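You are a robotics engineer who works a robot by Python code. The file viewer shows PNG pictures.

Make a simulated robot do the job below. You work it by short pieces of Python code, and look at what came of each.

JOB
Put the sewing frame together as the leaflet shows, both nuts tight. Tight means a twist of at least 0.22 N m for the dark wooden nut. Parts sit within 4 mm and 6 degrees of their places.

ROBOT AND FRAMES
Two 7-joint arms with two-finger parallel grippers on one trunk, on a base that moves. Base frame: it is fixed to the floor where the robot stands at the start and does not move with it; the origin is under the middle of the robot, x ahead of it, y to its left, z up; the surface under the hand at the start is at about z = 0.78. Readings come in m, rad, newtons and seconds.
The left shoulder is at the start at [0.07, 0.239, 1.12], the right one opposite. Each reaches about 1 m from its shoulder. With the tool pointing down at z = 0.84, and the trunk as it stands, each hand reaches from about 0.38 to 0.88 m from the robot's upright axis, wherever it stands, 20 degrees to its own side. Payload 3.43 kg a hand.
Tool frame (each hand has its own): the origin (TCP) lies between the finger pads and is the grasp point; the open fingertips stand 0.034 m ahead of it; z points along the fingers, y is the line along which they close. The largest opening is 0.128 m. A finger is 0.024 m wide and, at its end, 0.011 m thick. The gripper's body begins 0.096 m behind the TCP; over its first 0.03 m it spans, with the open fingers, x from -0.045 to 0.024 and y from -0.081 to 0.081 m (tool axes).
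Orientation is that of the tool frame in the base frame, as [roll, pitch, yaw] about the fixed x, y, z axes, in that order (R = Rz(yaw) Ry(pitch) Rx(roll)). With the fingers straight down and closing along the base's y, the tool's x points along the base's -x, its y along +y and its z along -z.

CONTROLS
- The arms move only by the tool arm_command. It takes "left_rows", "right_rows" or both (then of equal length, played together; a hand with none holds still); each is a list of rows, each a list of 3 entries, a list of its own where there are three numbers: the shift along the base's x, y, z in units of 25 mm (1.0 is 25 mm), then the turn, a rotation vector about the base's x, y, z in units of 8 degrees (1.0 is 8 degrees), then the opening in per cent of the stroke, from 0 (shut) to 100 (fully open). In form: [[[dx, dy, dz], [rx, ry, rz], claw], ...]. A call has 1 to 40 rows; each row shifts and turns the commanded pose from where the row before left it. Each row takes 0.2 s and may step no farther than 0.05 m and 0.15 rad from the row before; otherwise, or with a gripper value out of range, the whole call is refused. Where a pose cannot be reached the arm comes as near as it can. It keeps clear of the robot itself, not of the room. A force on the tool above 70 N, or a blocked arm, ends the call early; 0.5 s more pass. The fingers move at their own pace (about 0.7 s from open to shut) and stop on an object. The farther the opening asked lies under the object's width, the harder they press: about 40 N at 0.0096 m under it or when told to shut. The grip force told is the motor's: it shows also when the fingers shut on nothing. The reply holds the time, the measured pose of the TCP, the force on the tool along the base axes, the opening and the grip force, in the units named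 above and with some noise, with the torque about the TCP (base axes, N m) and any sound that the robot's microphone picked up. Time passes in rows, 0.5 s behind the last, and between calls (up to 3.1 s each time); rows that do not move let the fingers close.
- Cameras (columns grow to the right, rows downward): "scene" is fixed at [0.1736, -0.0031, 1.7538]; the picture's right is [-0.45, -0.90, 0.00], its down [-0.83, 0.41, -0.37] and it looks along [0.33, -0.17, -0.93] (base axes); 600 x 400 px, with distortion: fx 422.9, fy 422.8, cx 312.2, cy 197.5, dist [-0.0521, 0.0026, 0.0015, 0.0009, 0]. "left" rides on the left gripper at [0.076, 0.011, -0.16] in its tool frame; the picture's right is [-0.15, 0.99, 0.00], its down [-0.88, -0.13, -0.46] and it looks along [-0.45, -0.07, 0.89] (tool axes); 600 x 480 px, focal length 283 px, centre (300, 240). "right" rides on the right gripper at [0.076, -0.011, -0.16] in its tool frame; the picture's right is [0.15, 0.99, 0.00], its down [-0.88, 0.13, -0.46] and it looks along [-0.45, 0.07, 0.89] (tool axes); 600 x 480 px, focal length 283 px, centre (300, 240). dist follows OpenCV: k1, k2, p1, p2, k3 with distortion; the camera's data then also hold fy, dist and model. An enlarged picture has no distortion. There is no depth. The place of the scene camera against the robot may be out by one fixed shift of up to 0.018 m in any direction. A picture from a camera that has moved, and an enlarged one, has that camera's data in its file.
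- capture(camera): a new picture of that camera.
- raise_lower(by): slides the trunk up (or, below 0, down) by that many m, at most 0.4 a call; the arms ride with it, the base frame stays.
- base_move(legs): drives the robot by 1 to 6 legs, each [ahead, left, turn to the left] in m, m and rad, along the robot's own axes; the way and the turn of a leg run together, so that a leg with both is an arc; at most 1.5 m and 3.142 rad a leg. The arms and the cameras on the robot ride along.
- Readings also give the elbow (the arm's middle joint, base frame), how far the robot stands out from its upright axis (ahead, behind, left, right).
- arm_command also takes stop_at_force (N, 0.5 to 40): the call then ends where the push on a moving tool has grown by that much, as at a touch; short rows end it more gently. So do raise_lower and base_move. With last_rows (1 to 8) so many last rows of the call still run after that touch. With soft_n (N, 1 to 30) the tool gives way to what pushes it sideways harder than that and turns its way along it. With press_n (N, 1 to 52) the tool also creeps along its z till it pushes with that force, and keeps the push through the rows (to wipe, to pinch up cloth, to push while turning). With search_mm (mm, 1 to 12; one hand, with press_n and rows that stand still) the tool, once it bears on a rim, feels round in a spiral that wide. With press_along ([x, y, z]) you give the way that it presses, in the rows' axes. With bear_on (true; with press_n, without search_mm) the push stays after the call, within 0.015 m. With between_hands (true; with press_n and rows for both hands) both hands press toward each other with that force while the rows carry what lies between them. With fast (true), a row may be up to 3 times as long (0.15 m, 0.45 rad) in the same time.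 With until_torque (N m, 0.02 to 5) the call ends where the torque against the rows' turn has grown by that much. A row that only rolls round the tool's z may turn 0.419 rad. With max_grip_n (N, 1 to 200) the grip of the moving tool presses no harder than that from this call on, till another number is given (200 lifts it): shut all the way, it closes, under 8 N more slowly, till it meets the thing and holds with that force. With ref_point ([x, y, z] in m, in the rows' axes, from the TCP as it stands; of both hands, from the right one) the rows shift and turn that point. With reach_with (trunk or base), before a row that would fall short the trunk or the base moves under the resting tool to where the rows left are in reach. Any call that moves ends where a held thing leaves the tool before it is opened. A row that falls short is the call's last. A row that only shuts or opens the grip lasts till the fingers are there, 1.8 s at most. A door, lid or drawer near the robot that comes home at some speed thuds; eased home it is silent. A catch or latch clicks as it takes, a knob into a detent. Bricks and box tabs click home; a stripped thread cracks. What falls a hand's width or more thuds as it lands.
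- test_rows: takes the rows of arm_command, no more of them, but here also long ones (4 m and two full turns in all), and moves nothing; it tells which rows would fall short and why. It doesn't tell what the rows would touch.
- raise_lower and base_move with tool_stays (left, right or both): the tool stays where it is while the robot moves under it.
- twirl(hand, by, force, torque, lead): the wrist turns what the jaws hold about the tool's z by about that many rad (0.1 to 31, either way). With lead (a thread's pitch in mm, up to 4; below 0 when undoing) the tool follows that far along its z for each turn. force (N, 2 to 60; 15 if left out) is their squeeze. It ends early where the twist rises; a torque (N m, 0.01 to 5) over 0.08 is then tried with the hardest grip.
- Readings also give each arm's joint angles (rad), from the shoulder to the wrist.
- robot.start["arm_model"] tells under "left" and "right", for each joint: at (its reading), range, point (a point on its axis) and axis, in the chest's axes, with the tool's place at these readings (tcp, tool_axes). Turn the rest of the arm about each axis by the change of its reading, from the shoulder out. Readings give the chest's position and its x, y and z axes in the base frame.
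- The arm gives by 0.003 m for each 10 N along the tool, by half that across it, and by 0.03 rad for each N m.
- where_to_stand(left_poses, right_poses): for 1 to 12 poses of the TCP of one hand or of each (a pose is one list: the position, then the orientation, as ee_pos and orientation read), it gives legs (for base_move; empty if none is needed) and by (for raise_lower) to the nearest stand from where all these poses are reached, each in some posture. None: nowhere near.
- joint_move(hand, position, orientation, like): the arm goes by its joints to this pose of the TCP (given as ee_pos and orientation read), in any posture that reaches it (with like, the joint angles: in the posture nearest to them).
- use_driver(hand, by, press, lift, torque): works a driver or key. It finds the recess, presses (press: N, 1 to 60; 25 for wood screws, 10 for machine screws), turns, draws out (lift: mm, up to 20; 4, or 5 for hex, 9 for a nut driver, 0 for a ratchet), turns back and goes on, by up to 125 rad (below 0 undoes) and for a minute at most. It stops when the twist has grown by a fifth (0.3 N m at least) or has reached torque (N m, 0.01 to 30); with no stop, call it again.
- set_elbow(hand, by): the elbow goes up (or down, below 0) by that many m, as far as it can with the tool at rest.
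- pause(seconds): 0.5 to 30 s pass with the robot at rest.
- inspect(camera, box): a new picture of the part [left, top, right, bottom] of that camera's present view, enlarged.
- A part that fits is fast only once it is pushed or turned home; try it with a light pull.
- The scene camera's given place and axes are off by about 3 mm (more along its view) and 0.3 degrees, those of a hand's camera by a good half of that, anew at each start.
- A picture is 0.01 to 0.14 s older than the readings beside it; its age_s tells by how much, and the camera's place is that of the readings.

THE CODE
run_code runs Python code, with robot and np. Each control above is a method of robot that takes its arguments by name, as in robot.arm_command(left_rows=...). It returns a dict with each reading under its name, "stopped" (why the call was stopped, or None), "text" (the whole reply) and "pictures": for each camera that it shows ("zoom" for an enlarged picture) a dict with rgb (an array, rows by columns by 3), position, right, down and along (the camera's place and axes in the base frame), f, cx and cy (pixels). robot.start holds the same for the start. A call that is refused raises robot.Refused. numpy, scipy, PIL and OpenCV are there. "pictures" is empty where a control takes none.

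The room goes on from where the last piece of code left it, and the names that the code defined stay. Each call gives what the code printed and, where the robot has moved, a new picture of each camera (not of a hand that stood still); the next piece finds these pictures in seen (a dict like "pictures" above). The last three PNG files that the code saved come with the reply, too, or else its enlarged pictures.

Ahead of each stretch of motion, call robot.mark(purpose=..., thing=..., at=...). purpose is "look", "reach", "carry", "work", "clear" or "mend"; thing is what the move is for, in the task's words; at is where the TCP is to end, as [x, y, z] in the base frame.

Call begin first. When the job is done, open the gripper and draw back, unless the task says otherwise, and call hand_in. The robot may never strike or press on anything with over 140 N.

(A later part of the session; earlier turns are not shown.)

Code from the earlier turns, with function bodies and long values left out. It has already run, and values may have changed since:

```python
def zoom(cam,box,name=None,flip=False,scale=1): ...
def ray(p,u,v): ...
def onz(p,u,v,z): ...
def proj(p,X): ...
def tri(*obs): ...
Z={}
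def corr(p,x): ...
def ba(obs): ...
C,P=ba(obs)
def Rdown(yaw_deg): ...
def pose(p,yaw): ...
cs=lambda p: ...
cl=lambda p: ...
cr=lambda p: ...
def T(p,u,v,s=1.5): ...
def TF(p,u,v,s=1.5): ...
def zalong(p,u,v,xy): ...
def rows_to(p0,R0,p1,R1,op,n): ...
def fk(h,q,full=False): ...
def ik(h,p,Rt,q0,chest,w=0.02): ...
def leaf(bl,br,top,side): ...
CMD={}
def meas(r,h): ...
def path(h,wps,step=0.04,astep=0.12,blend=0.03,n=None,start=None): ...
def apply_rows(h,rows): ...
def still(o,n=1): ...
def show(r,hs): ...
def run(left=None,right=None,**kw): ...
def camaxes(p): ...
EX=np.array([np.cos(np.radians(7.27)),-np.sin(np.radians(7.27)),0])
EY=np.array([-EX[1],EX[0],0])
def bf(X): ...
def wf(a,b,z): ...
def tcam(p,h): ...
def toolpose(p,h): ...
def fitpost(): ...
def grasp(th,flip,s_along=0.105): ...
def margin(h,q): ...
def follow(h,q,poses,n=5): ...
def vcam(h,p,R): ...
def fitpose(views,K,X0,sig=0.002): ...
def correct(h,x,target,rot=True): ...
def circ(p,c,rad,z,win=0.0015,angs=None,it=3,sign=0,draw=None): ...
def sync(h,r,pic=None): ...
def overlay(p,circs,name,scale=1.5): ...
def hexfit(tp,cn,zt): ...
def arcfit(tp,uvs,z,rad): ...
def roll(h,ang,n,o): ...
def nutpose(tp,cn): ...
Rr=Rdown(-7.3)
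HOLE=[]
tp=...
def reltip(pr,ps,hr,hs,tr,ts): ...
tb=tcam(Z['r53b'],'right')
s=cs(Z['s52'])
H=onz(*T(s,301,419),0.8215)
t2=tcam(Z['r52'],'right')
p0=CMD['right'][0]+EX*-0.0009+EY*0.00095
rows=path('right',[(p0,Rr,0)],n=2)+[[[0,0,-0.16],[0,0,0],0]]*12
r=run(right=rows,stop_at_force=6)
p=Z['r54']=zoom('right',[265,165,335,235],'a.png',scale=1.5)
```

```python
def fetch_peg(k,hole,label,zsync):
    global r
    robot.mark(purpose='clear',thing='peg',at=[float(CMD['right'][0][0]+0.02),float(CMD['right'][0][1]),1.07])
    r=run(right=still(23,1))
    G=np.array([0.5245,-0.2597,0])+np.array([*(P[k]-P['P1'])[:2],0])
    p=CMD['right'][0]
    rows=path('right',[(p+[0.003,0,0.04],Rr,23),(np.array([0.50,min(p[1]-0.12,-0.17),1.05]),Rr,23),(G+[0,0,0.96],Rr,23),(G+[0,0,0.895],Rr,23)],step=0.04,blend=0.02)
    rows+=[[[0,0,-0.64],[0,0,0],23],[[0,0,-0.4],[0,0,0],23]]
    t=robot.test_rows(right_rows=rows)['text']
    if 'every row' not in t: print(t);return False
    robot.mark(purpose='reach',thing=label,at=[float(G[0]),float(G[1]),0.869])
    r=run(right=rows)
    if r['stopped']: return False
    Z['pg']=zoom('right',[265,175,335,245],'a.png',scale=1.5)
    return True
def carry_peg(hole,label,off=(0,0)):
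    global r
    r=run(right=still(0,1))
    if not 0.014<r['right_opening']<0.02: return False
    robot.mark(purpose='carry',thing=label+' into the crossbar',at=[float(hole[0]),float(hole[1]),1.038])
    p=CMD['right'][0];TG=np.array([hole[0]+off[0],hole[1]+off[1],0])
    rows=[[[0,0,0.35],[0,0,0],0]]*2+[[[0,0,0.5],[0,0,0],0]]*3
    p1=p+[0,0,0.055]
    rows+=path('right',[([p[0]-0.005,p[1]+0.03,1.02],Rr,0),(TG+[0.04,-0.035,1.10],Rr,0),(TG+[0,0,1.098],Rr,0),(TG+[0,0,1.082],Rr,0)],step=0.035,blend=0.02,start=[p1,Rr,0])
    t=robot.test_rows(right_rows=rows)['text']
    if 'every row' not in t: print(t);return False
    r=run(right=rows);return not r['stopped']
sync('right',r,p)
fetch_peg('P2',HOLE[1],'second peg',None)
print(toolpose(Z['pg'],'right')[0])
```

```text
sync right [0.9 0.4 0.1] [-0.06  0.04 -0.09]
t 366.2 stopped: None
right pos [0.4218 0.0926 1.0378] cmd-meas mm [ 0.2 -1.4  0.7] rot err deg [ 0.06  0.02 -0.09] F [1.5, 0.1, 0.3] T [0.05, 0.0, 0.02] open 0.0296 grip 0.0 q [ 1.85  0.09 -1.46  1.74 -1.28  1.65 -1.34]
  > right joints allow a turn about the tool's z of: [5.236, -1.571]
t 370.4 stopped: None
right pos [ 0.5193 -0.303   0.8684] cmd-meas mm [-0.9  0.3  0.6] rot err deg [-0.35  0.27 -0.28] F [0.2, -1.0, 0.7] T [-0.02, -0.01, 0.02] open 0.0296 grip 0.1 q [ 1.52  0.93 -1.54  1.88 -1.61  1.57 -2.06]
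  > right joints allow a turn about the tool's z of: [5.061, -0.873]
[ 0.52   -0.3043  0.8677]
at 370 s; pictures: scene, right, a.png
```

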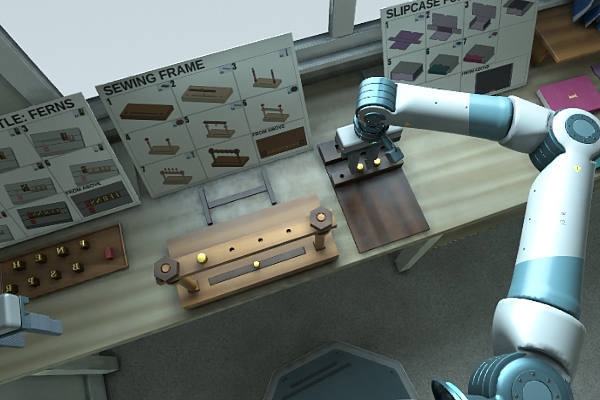

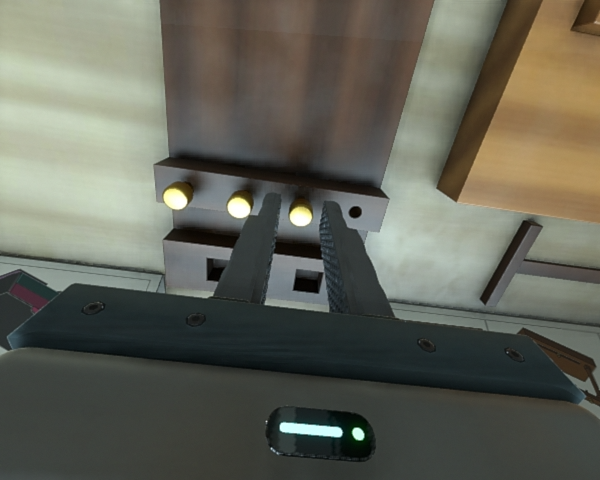

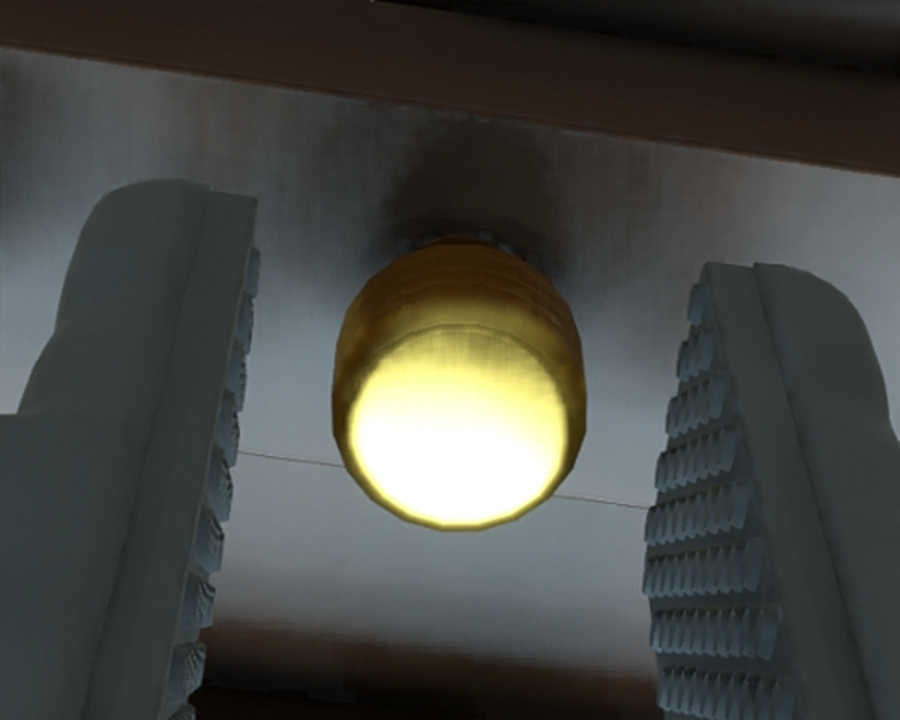

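```python
def look_peg(box):
    p=Z['pr']=zoom('right',[265,165,335,235],'a.png',scale=1.5)
    Z['prb']=zoom('right',[160,140,440,240],'b.png',scale=1.5)
    Z['ps']=zoom('scene',box,'c.png',scale=1.5)
    print(toolpose(p,'right')[0])
if carry_peg(HOLE[1],'second peg',(-0.0015,0.002)): look_peg([198,222,264,266])
```

```text
t 371.0 stopped: None
right pos [ 0.5191 -0.3041  0.8671] cmd-meas mm [-0.7  1.4  1.9] rot err deg [-0.25  0.09  0.12] F [-0.2, -0.1, -0.3] T [-0.01, 0.01, 0.01] open 0.0166 grip 39.8 q [ 1.52  0.92 -1.54  1.88 -1.6   1.57 -2.05]
  > right joints allow a turn about the tool's z of: [5.061, -0.873]
t 375.5 stopped: None
right pos [0.4166 0.0377 1.0802] cmd-meas mm [-2.7  0.   1.8] rot err deg [-0.27 -0.02  0.13] F [0.4, -0.2, 0.1] T [-0.01, 0.01, 0.0] open 0.0166 grip 39.5 q [ 1.9   0.21 -1.4   1.82 -1.2   1.71 -1.35]
  > right joints allow a turn about the tool's z of: [5.236, -1.745]
[0.417  0.0382 1.0805]
at 376 s; pictures: scene, right, a.png, b.png, c.png
```

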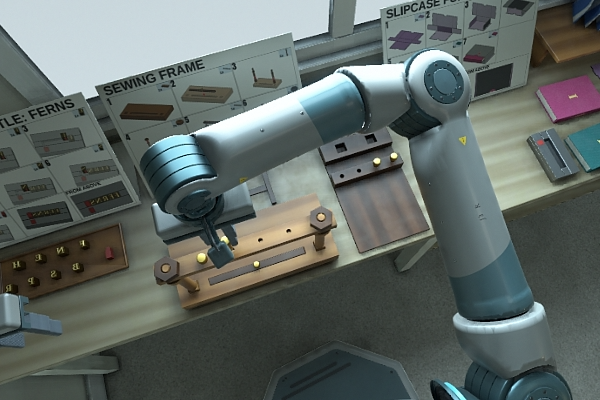

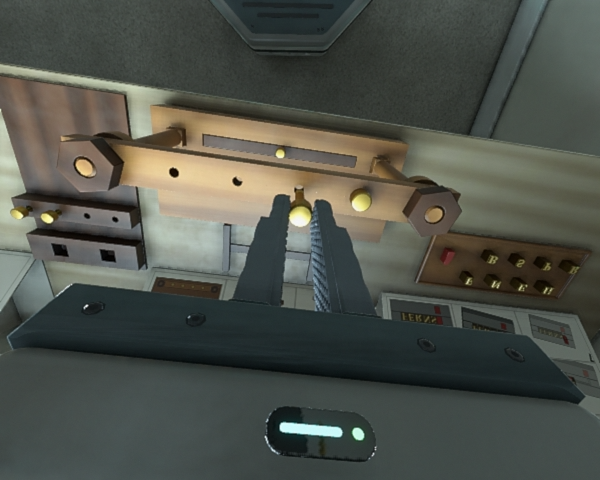

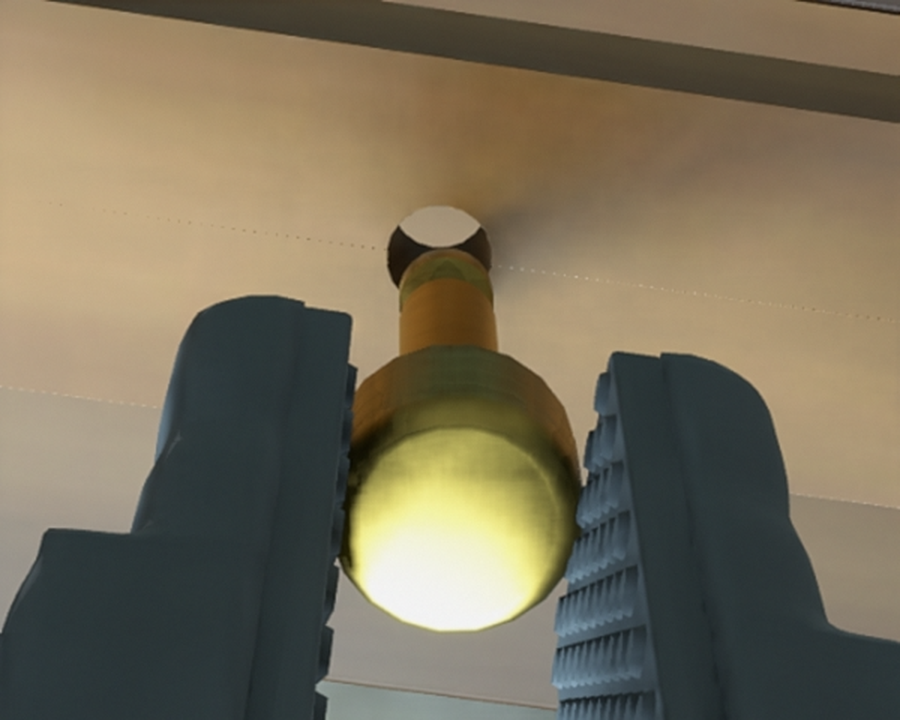

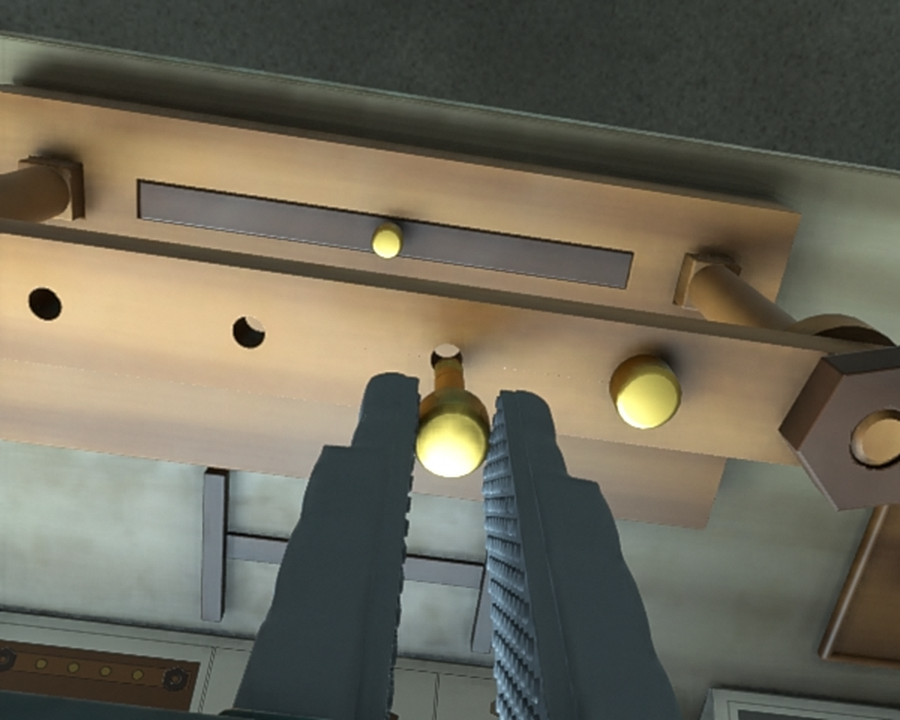

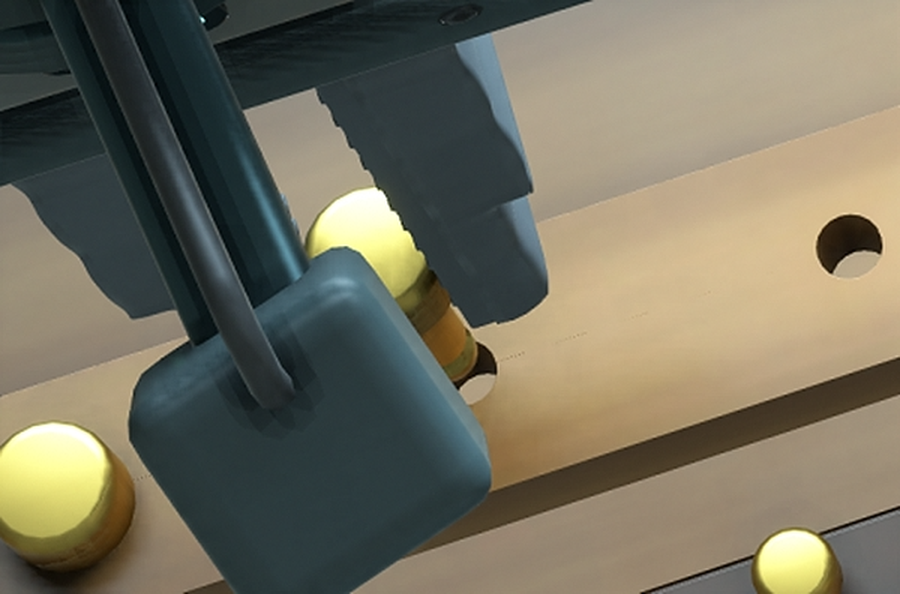

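```python
def peg_in(hole_uv,bead_uv,zb,zbead):
    global r
    tp=tcam(Z['pr'],'right');H=onz(*T(tp,*hole_uv),zb);B=onz(*T(tp,*bead_uv),zbead);d=H-B;print('hole',H,'bead',B)
    assert np.linalg.norm(d[:2])<0.005
    p0=CMD['right'][0]+Rr.apply([d[0],d[1],0])
    n=2 if np.linalg.norm(d[:2])<0.0015 else 3
    rows=path('right',[(p0,Rr,0)],n=n)+[[[0,0,-0.16],[0,0,0],0]]*13
    z0=toolpose(Z['pr'],'right')[0][2]
    r=run(right=rows,stop_at_force=6)
    p=Z['pr2']=zoom('right',[265,165,335,235],'a.png',scale=1.5)
    print('went down',z0-toolpose(p,'right')[0][2]);sync('right',r,p)
tb=tcam(Z['prb'],'right')
H=np.array([onz(*T(tb,*uv),0.080) for uv in [(45,304),(249,332)]]+[onz(*T(tcam(Z['pr'],'right'),440,256),0.080)]);sp_=(H[2,1]-H[0,1])/2;zb=0.24*0.0537/sp_-0.16;print(H,zb)
peg_in((440,256),(446.5,298),zb,0.074)
```

```text
[[ 0.0021 -0.1082  0.08  ]
 [ 0.0025 -0.0545  0.08  ]
 [ 0.0029 -0.0009  0.08  ]] 0.08014252044099407
hole [ 0.0028 -0.0009  0.0801] bead [ 0.0012 -0.0001  0.074 ]
t 379.4 stopped: stopped in row 16 (right hand): the force on the tool changed by as much as was asked; the commanded pose now lies on the row's line, as far along as the tool got
right pos [0.4142 0.0376 1.0368] cmd-meas mm [0. 0. 0.] rot err deg [0. 0. 0.] F [1.0, -1.1, 0.6] T [-0.01, -0.02, -0.02] open 0.0166 grip 40.5 q [ 1.84  0.22 -1.45  1.88 -1.26  1.65 -1.32]
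  > right joints allow a turn about the tool's z of: [5.236, -1.745]
  > stopped in row 16 (right hand): the force on the tool changed by as much as was asked; the commanded pose now lies on the row's line, as far along as the tool got
went down 0.044003676292390326
sync right [-0.8  0.2 -0.1] [-0.02  0.04 -0.11]
at 379 s; pictures: scene, right, a.png
```

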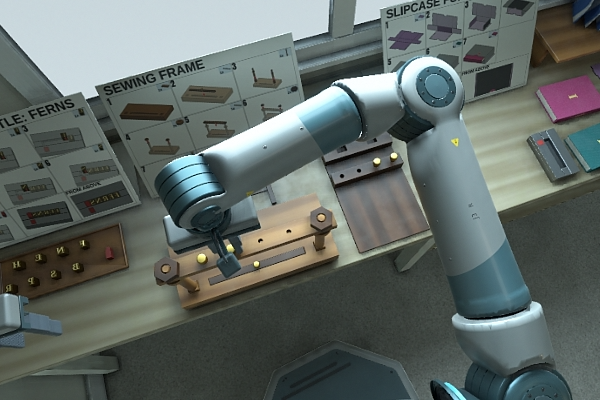

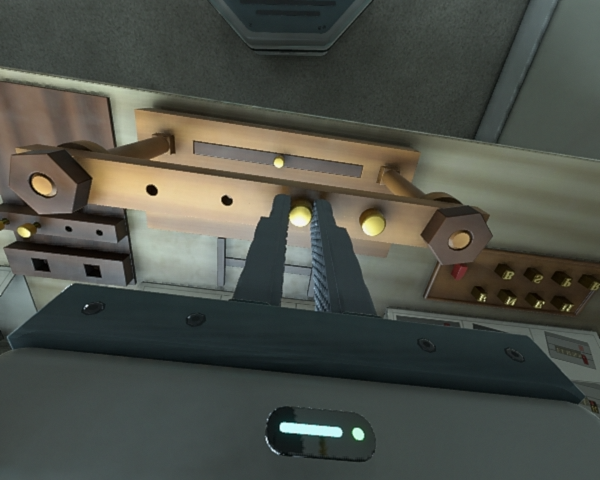

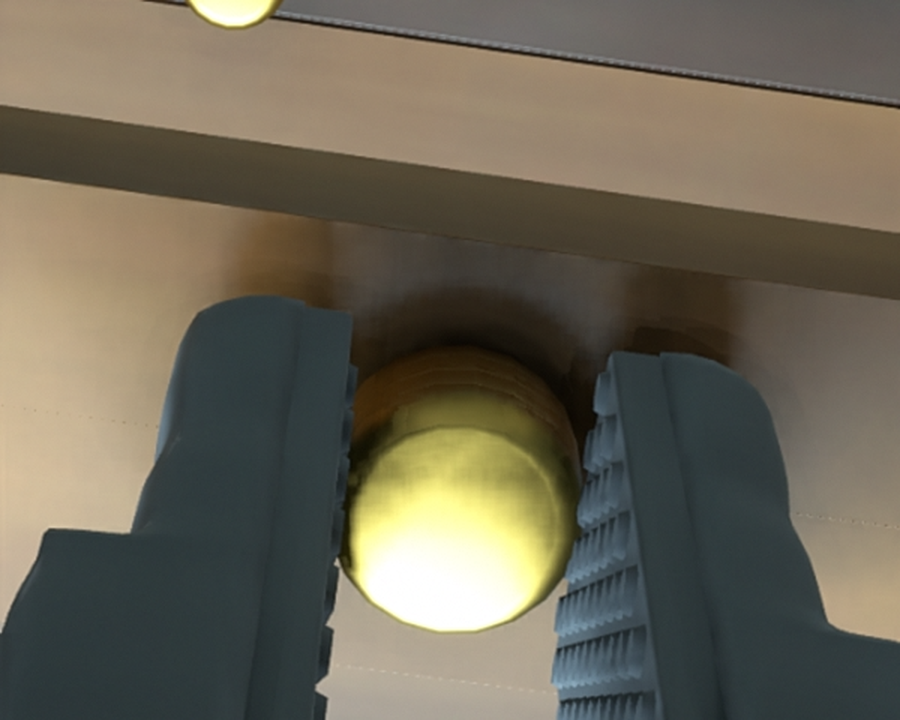

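```python
if fetch_peg('P3',HOLE[2],'third peg',None): print(toolpose(Z['pg'],'right')[0])
```

```text
t 380.9 stopped: None
right pos [0.4115 0.037  1.0379] cmd-meas mm [ 1.9  0.8 -1.2] rot err deg [-0.03 -0.08 -0.11] F [-0.5, -0.7, -0.5] T [-0.01, -0.01, -0.01] open 0.0294 grip 0.1 q [ 1.84  0.22 -1.45  1.89 -1.26  1.66 -1.32]
  > right joints allow a turn about the tool's z of: [5.236, -1.745]
t 385.4 stopped: None
right pos [ 0.5112 -0.3454  0.8687] cmd-meas mm [ 1.5 -0.2  0.3] rot err deg [-0.15 -0.04  0.07] F [-0.3, 0.2, 0.3] T [-0.02, 0.0, 0.0] open 0.0294 grip 0.0 q [ 1.53  1.01 -1.54  1.88 -1.6   1.57 -2.14]
  > right joints allow a turn about the tool's z of: [5.061, -0.698]
[ 0.5128 -0.3462  0.8682]
at 385 s; pictures: scene, right, a.png
```

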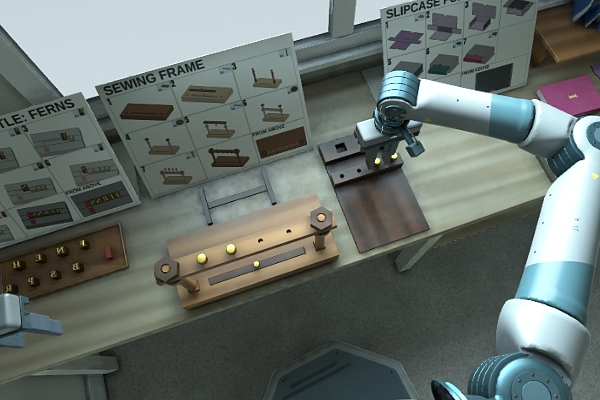

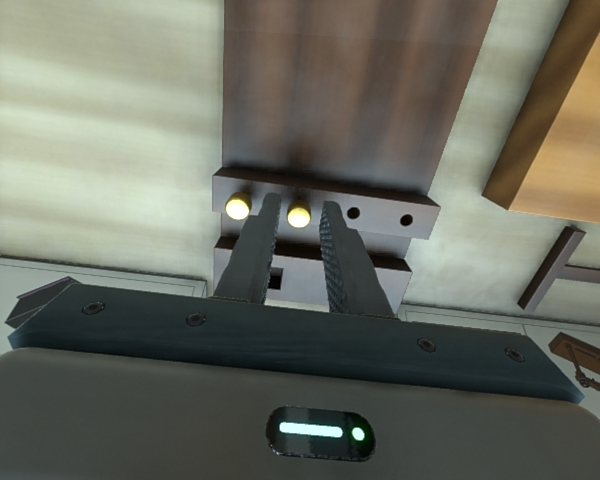

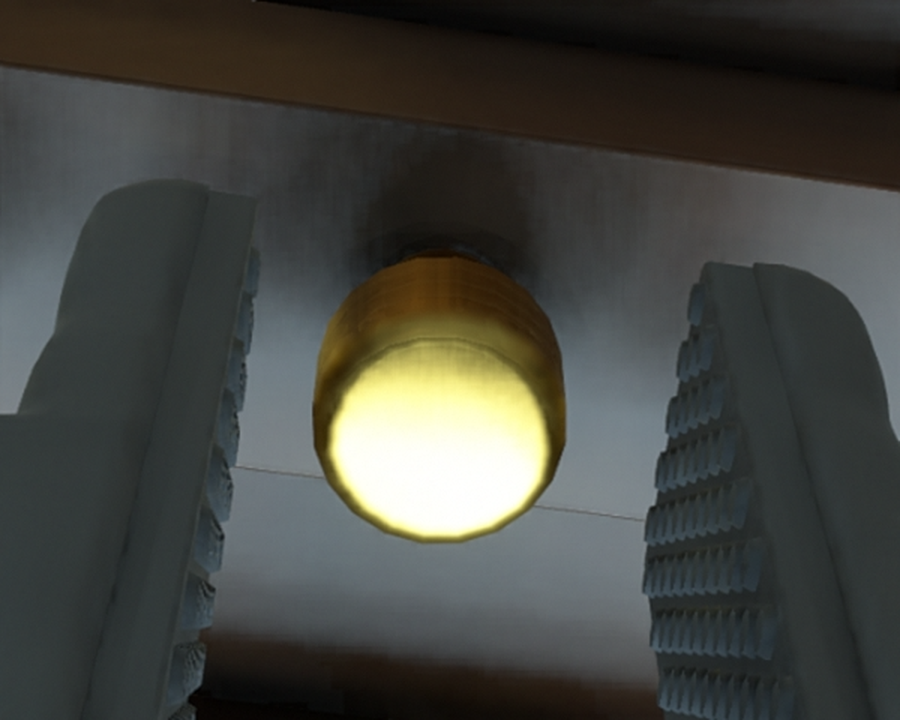

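```python
if carry_peg(HOLE[2],'third peg',(-0.0025,0.0012)): look_peg([227,213,293,257])
```

```text
t 385.9 stopped: None
right pos [ 0.5109 -0.3456  0.8688] cmd-meas mm [1.8 0.  0.2] rot err deg [-0.16 -0.1  -0.33] F [0.6, 0.6, 0.5] T [0.0, 0.04, -0.02] open 0.0164 grip 39.6 q [ 1.53  1.01 -1.54  1.88 -1.6   1.57 -2.15]
  > right joints allow a turn about the tool's z of: [5.061, -0.698]
t 391.0 stopped: None
right pos [ 0.4048 -0.0177  1.0852] cmd-meas mm [ 1.2  1.3 -3.2] rot err deg [-0.16 -0.1  -0.33] F [0.2, 0.7, 1.1] T [0.04, -0.02, -0.02] open 0.0164 grip 40.3 q [ 1.95  0.35 -1.44  1.94 -1.15  1.67 -1.38]
  > right joints allow a turn about the tool's z of: [5.236, -1.745]
[ 0.4067 -0.0178  1.0833]
at 391 s; pictures: scene, right, a.png, b.png, c.png
```

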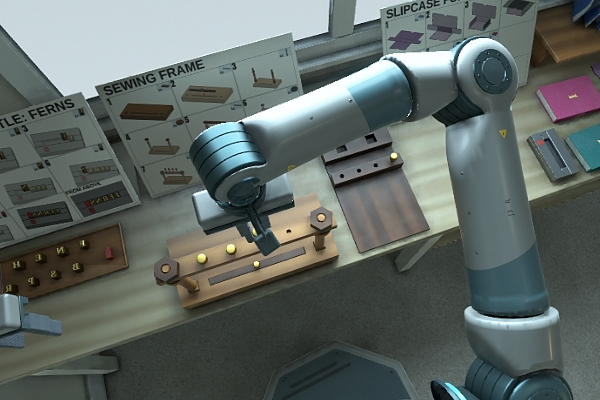

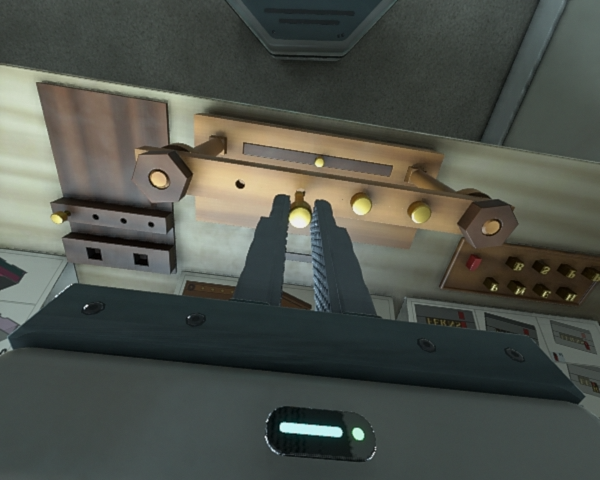

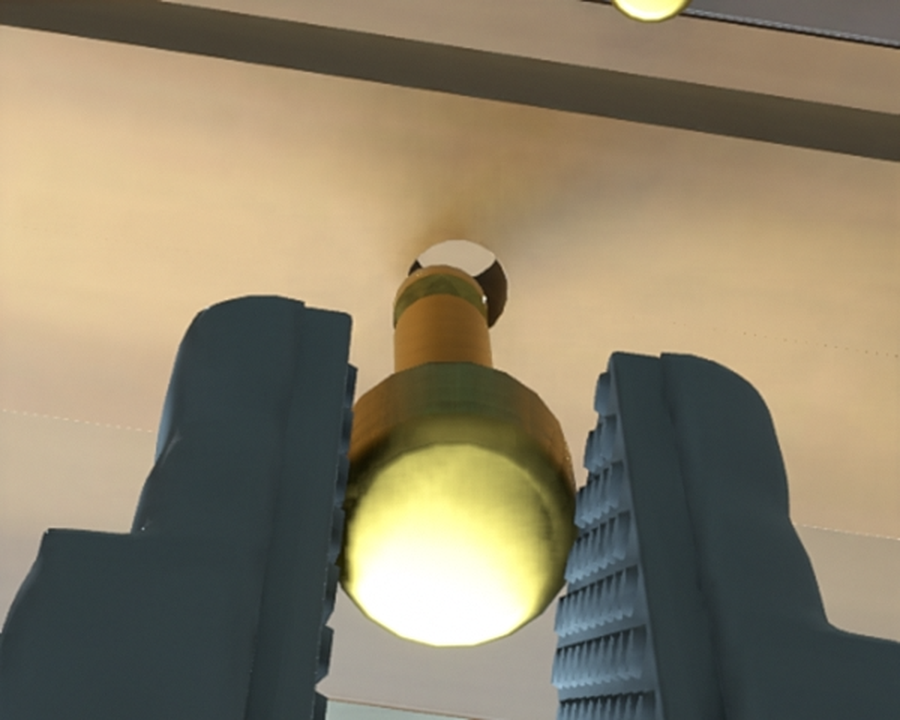

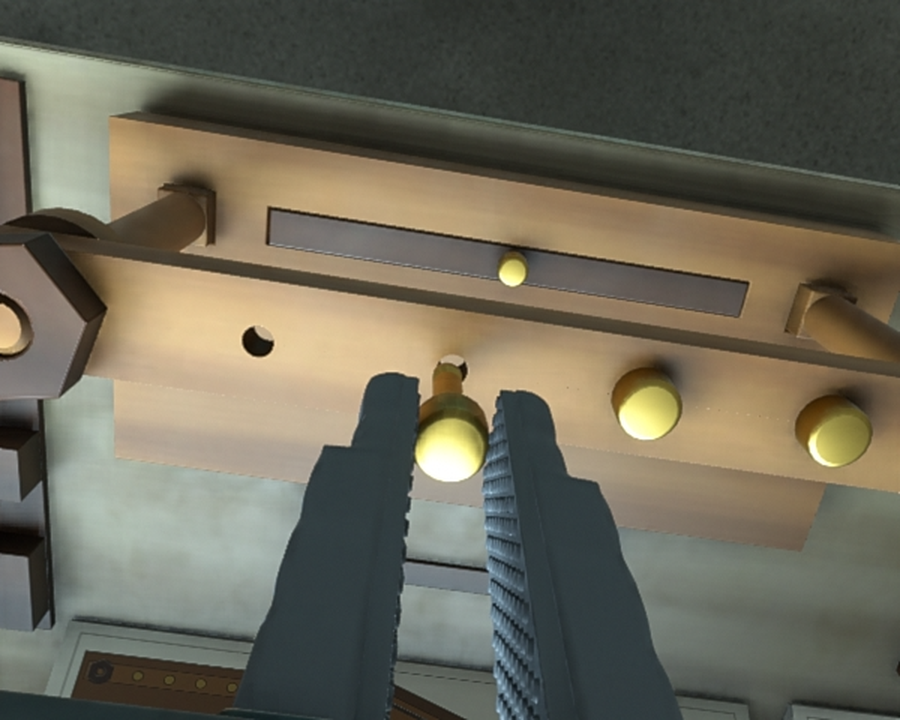

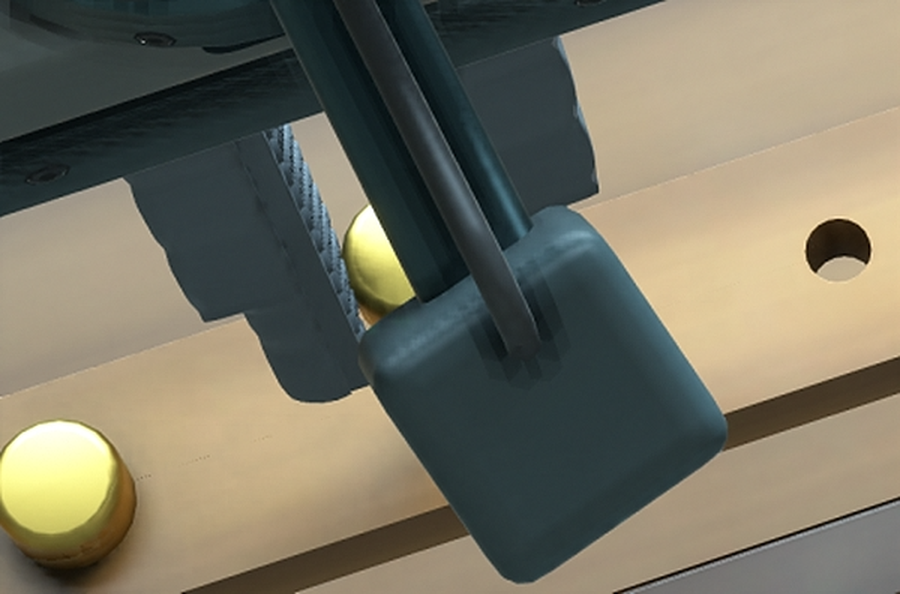

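```python
tb=tcam(Z['prb'],'right')
H=np.array([onz(*T(tb,258,341),0.083),onz(*T(tcam(Z['pr'],'right'),457,289),0.083)]);zb=0.243*0.0537/(H[1,1]-H[0,1])-0.16;print(H,zb)
peg_in((457,289),(440.5,313),(zb+0.0835)/2,0.074)
```

```text
[[-0.0005 -0.0525  0.083 ]
 [-0.0008  0.0011  0.083 ]] 0.08335709134930827
hole [-0.0009  0.0012  0.0834] bead [-0.0002 -0.0004  0.074 ]
t 394.8 stopped: stopped in row 16 (right hand): the force on the tool changed by as much as was asked; the commanded pose now lies on the row's line, as far along as the tool got
right pos [ 0.4064 -0.0162  1.0376] cmd-meas mm [0. 0. 0.] rot err deg [0. 0. 0.] F [0.0, 0.5, -0.1] T [0.01, -0.04, -0.02] open 0.0158 grip 39.9 q [ 1.89  0.35 -1.5   1.99 -1.22  1.61 -1.36]
  > right joints allow a turn about the tool's z of: [5.236, -1.745]
  > stopped in row 16 (right hand): the force on the tool changed by as much as was asked; the commanded pose now lies on the row's line, as far along as the tool got
went down 0.04602381365195263
sync right [ 0.8  0.1 -0.2] [-0.02 -0.04  0.06]
at 395 s; pictures: scene, right, a.png
```

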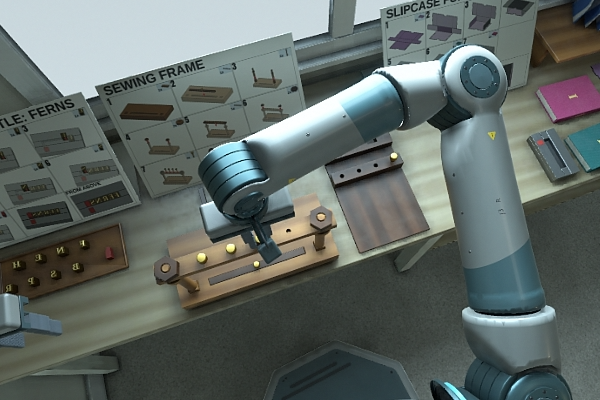

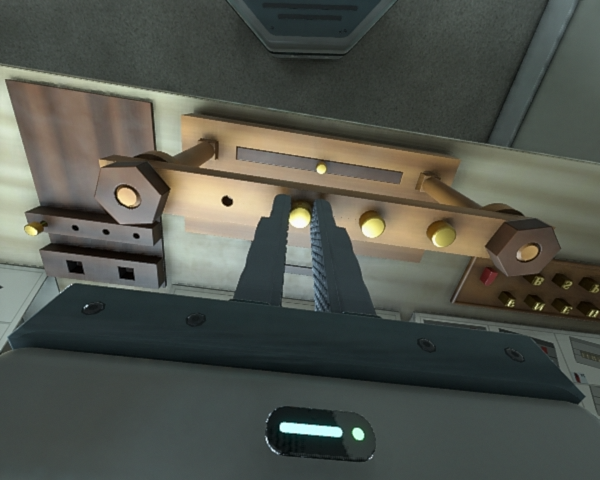

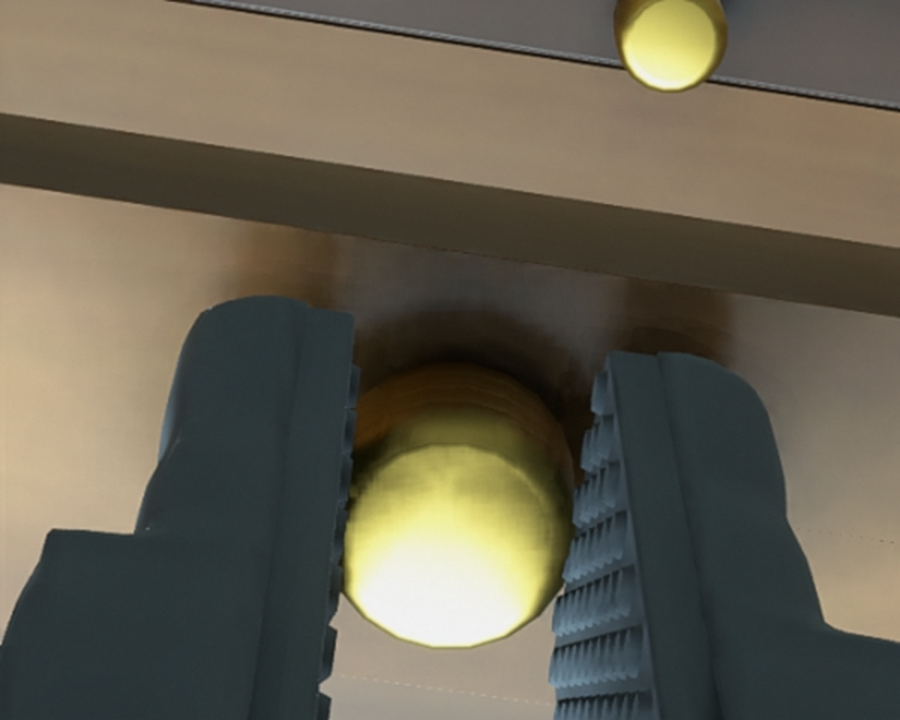

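```python
if fetch_peg('P4',HOLE[3],'fourth peg',None): print(toolpose(Z['pg'],'right')[0])
```

```text
t 395.8 stopped: None
right pos [ 0.4059 -0.0164  1.0381] cmd-meas mm [ 1.3  0.3 -0.7] rot err deg [-0.02 -0.04 -0.05] F [-0.2, -0.2, -0.1] T [-0.03, 0.0, 0.01] open 0.029 grip 0.1 q [ 1.89  0.35 -1.5   2.   -1.22  1.61 -1.36]
  > right joints allow a turn about the tool's z of: [5.236, -1.745]
t 400.2 stopped: None
right pos [ 0.5056 -0.3888  0.8695] cmd-meas mm [ 1.8 -0.2 -0.5] rot err deg [-0.02  0.12  0.18] F [1.0, 1.1, -0.2] T [0.03, 0.02, -0.01] open 0.029 grip 0.0 q [ 1.57  1.08 -1.6   1.87 -1.58  1.54 -2.23]
  > right joints allow a turn about the tool's z of: [5.236, -0.698]
[ 0.5067 -0.3886  0.8698]
at 400 s; pictures: scene, right, a.png
```

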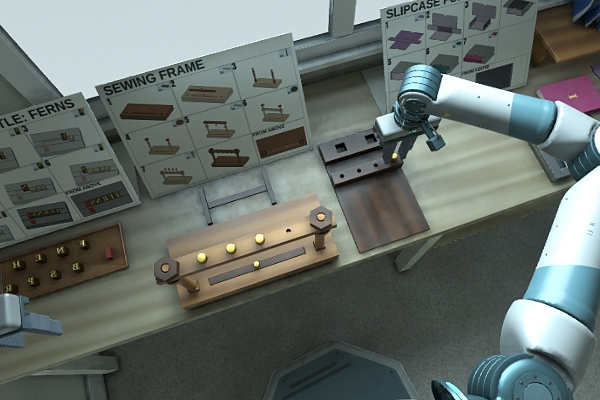

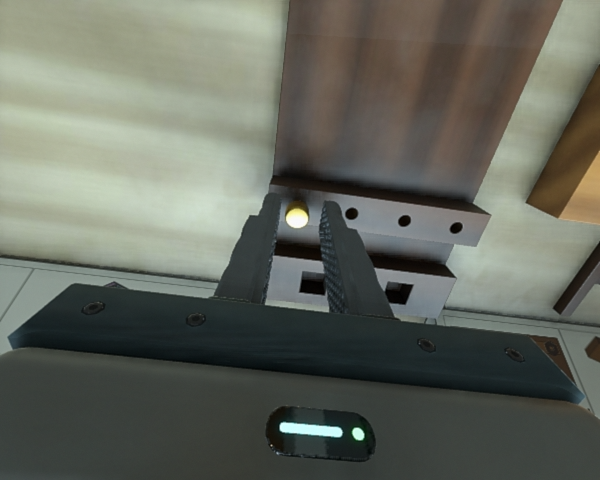

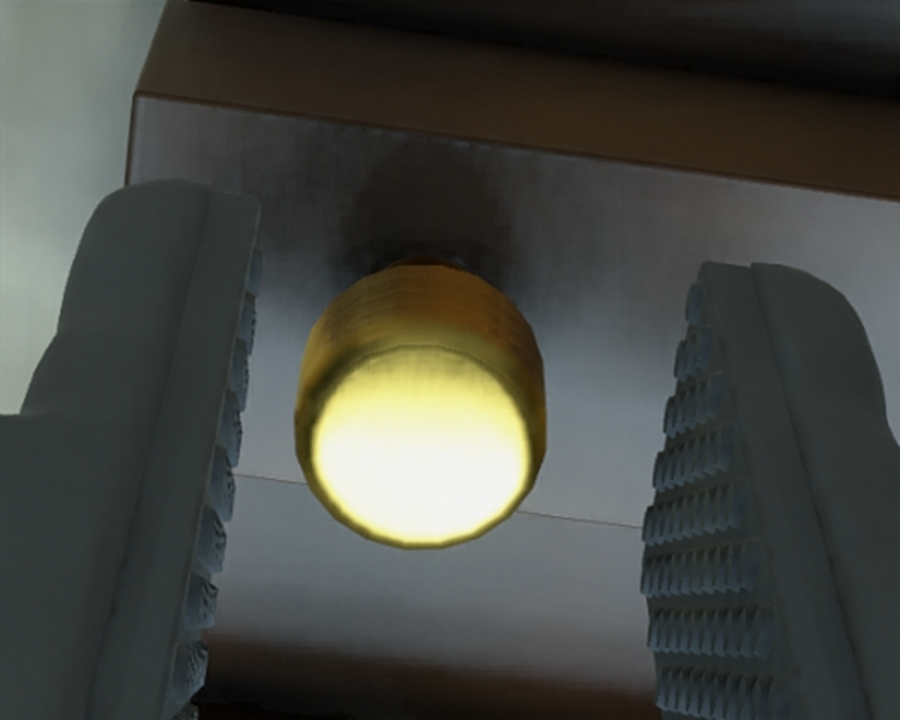

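```python
r=run(right=path('right',[(CMD['right'][0]+EX*0.001+EY*-0.0023+[0,0,-0.0005],Rr,23)],n=2))
if carry_peg(HOLE[3],'fourth peg',(-0.0012,0.0012)): look_peg([256,204,322,248])
```

```text
t 401.0 stopped: None
right pos [ 0.5065 -0.3913  0.8696] cmd-meas mm [ 1.6 -0.1 -1.1] rot err deg [-0.02  0.12  0.07] F [-0.5, 0.0, 0.3] T [0.02, -0.02, 0.01] open 0.029 grip 0.0 q [ 1.57  1.08 -1.6   1.86 -1.58  1.54 -2.24]
  > right joints allow a turn about the tool's z of: [5.236, -0.698]
t 401.5 stopped: None
right pos [ 0.5065 -0.391   0.8697] cmd-meas mm [ 1.6 -0.4 -1.2] rot err deg [ 0.03 -0.    0.07] F [-0.2, 0.1, -0.4] T [-0.02, -0.03, 0.04] open 0.0161 grip 40.1 q [ 1.57  1.08 -1.6   1.86 -1.58  1.54 -2.24]
  > right joints allow a turn about the tool's z of: [5.236, -0.698]
t 405.8 stopped: None
right pos [ 0.3985 -0.068   1.0842] cmd-meas mm [ 1.9 -1.8 -2.2] rot err deg [0.05 0.11 0.18] F [0.2, -0.3, 0.7] T [-0.03, 0.03, 0.03] open 0.016 grip 39.9 q [ 1.96  0.47 -1.44  2.03 -1.13  1.68 -1.41]
  > right joints allow a turn about the tool's z of: [5.236, -1.571]
[ 0.3992 -0.0685  1.0832]
at 406 s; pictures: scene, right, a.png, b.png, c.png
```

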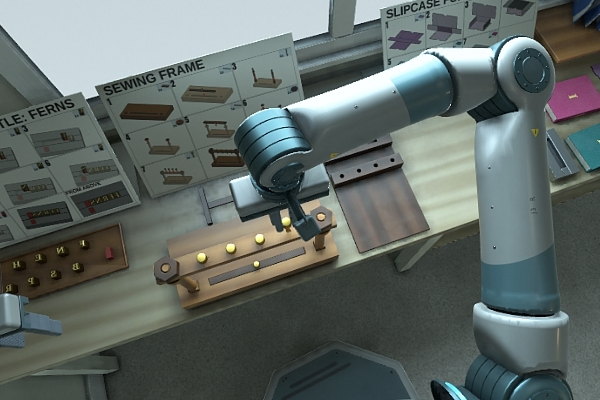

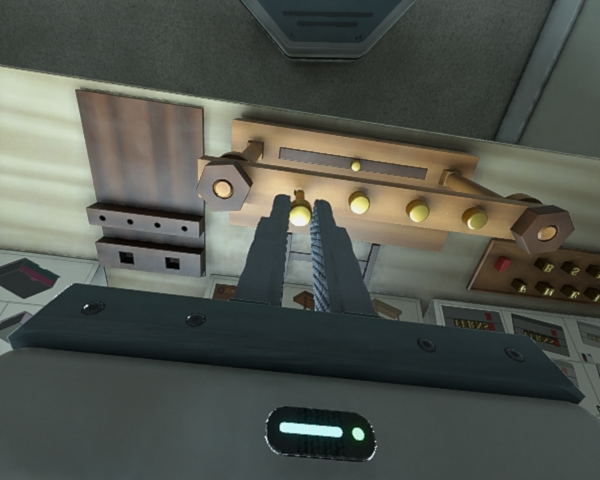

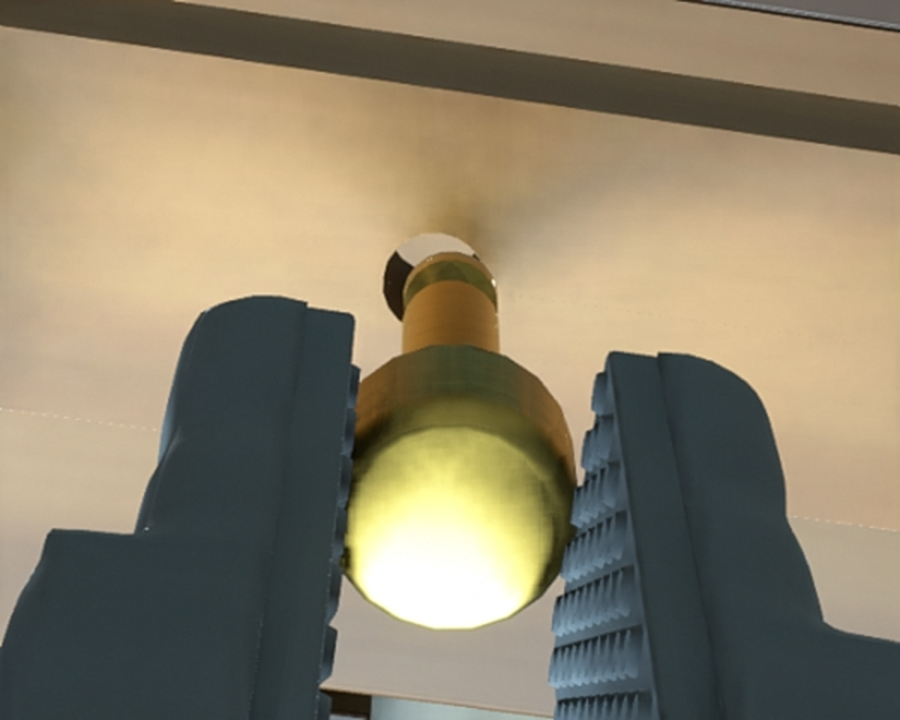

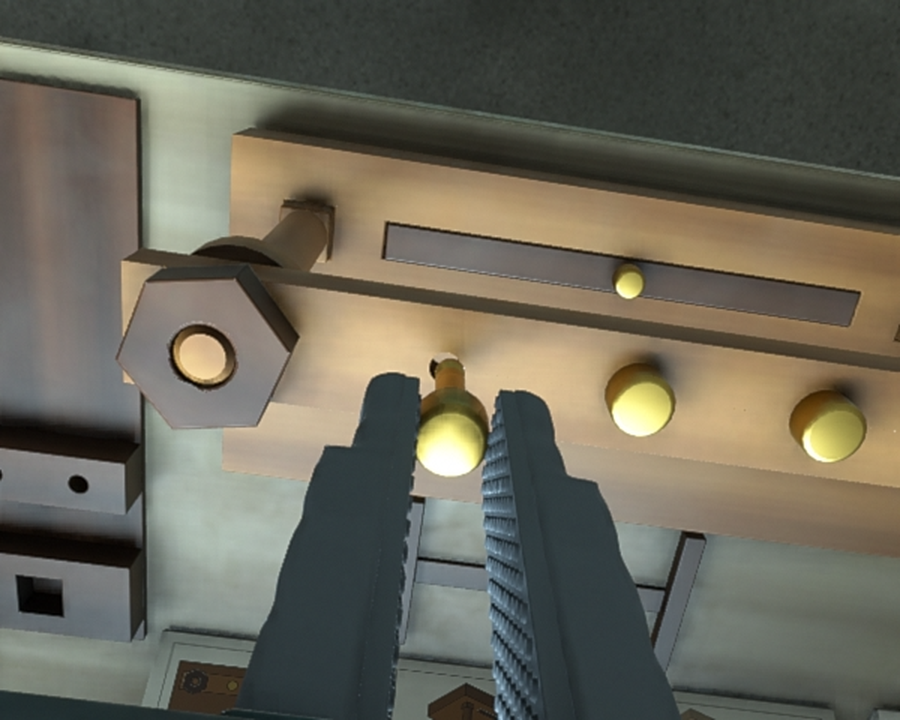

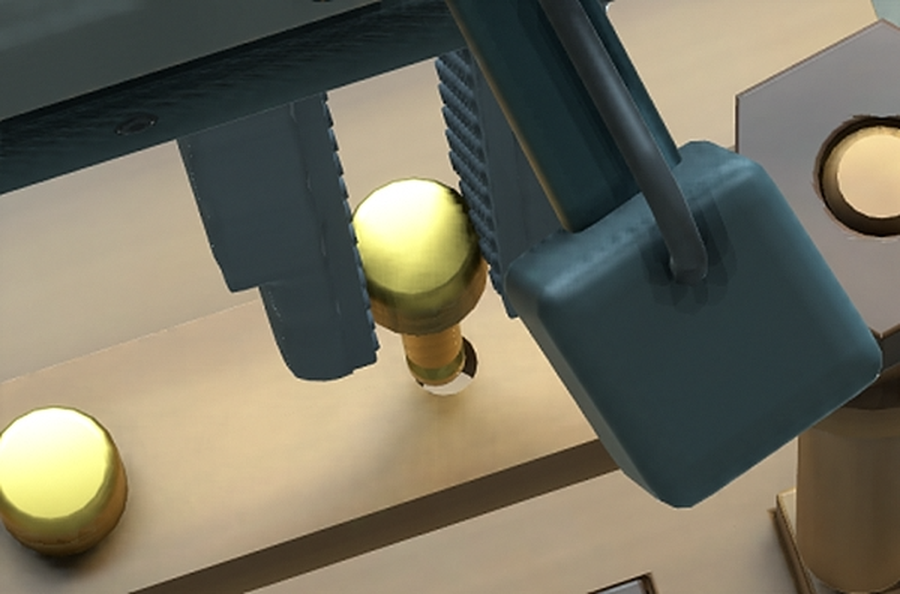

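```python
peg_in((435,282),(450,300),0.0833,0.0745)
```

```text
hole [-0.0005 -0.0008  0.0833] bead [0.0009 0.0003 0.0745]
t 409.6 stopped: stopped in row 16 (right hand): the force on the tool changed by as much as was asked; the commanded pose now lies on the row's line, as far along as the tool got
right pos [ 0.4004 -0.0703  1.039 ] cmd-meas mm [0. 0. 0.] rot err deg [0. 0. 0.] F [0.3, 0.7, 0.3] T [0.03, -0.01, 0.05] open 0.0159 grip 39.7 q [ 1.9   0.48 -1.49  2.08 -1.21  1.63 -1.39]
  > right joints allow a turn about the tool's z of: [5.061, -1.745]
  > stopped in row 16 (right hand): the force on the tool changed by as much as was asked; the commanded pose now lies on the row's line, as far along as the tool got
went down 0.045671621268411844
sync right [ 0.4 -0.1 -0.8] [-0.05  0.04 -0.11]
at 410 s; pictures: scene, right, a.png
```

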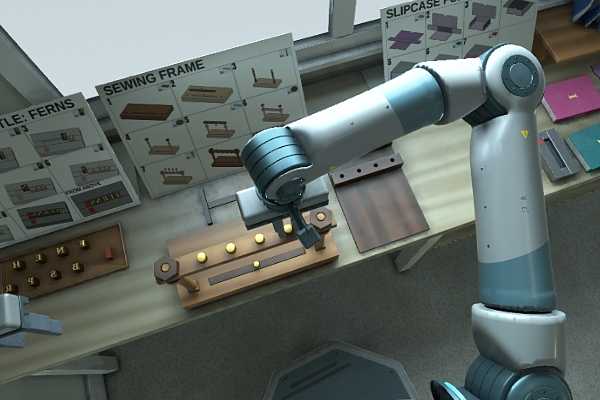

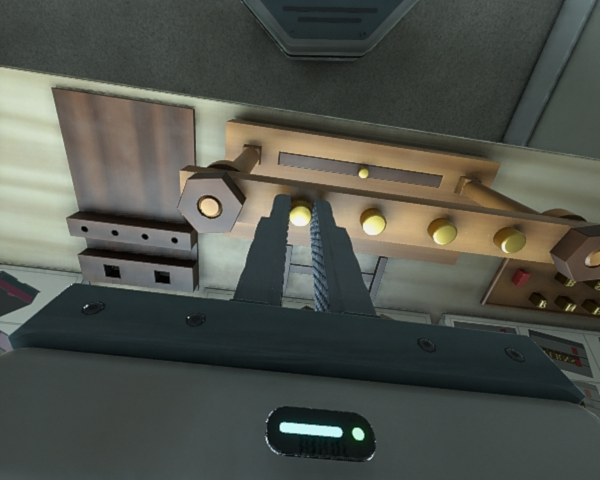

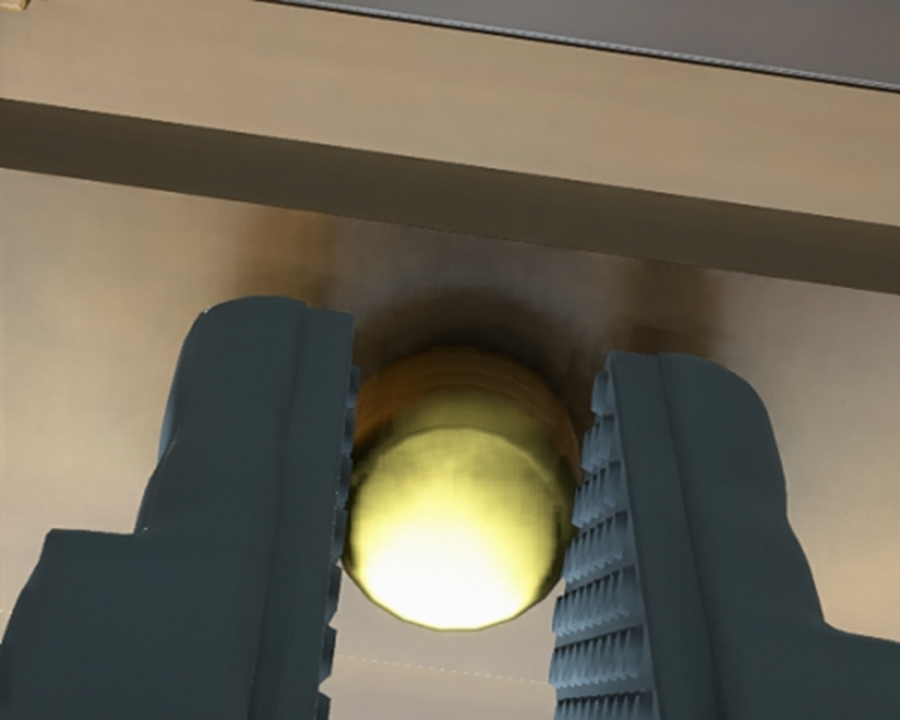

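```python
robot.mark(purpose='work',thing='press the fourth peg home',at=[0.4005,-0.0704,1.037])
r=run(right=[[[0,0,-0.14],[0,0,0],0]]*2+still(0,2));print(r.get('right_mean force'))
p=Z['pr3']=zoom('right',[265,165,335,235],'a.png',scale=1.5);print(toolpose(p,'right')[0])
```

```text
t 410.5 stopped: None
right pos [ 0.3998 -0.0708  1.0372] cmd-meas mm [ 1.   0.4 -6. ] rot err deg [0.15 0.24 0.17] F [-0.7, -1.3, 13.6] T [-0.06, 0.03, 0.0] open 0.016 grip 40.0 q [ 1.89  0.48 -1.49  2.09 -1.22  1.63 -1.38]
  > right joints allow a turn about the tool's z of: [5.061, -1.745]
[-0.46, -1.83, 14.76]
[ 0.4004 -0.0697  1.0376]
at 411 s; pictures: scene, a.png
```

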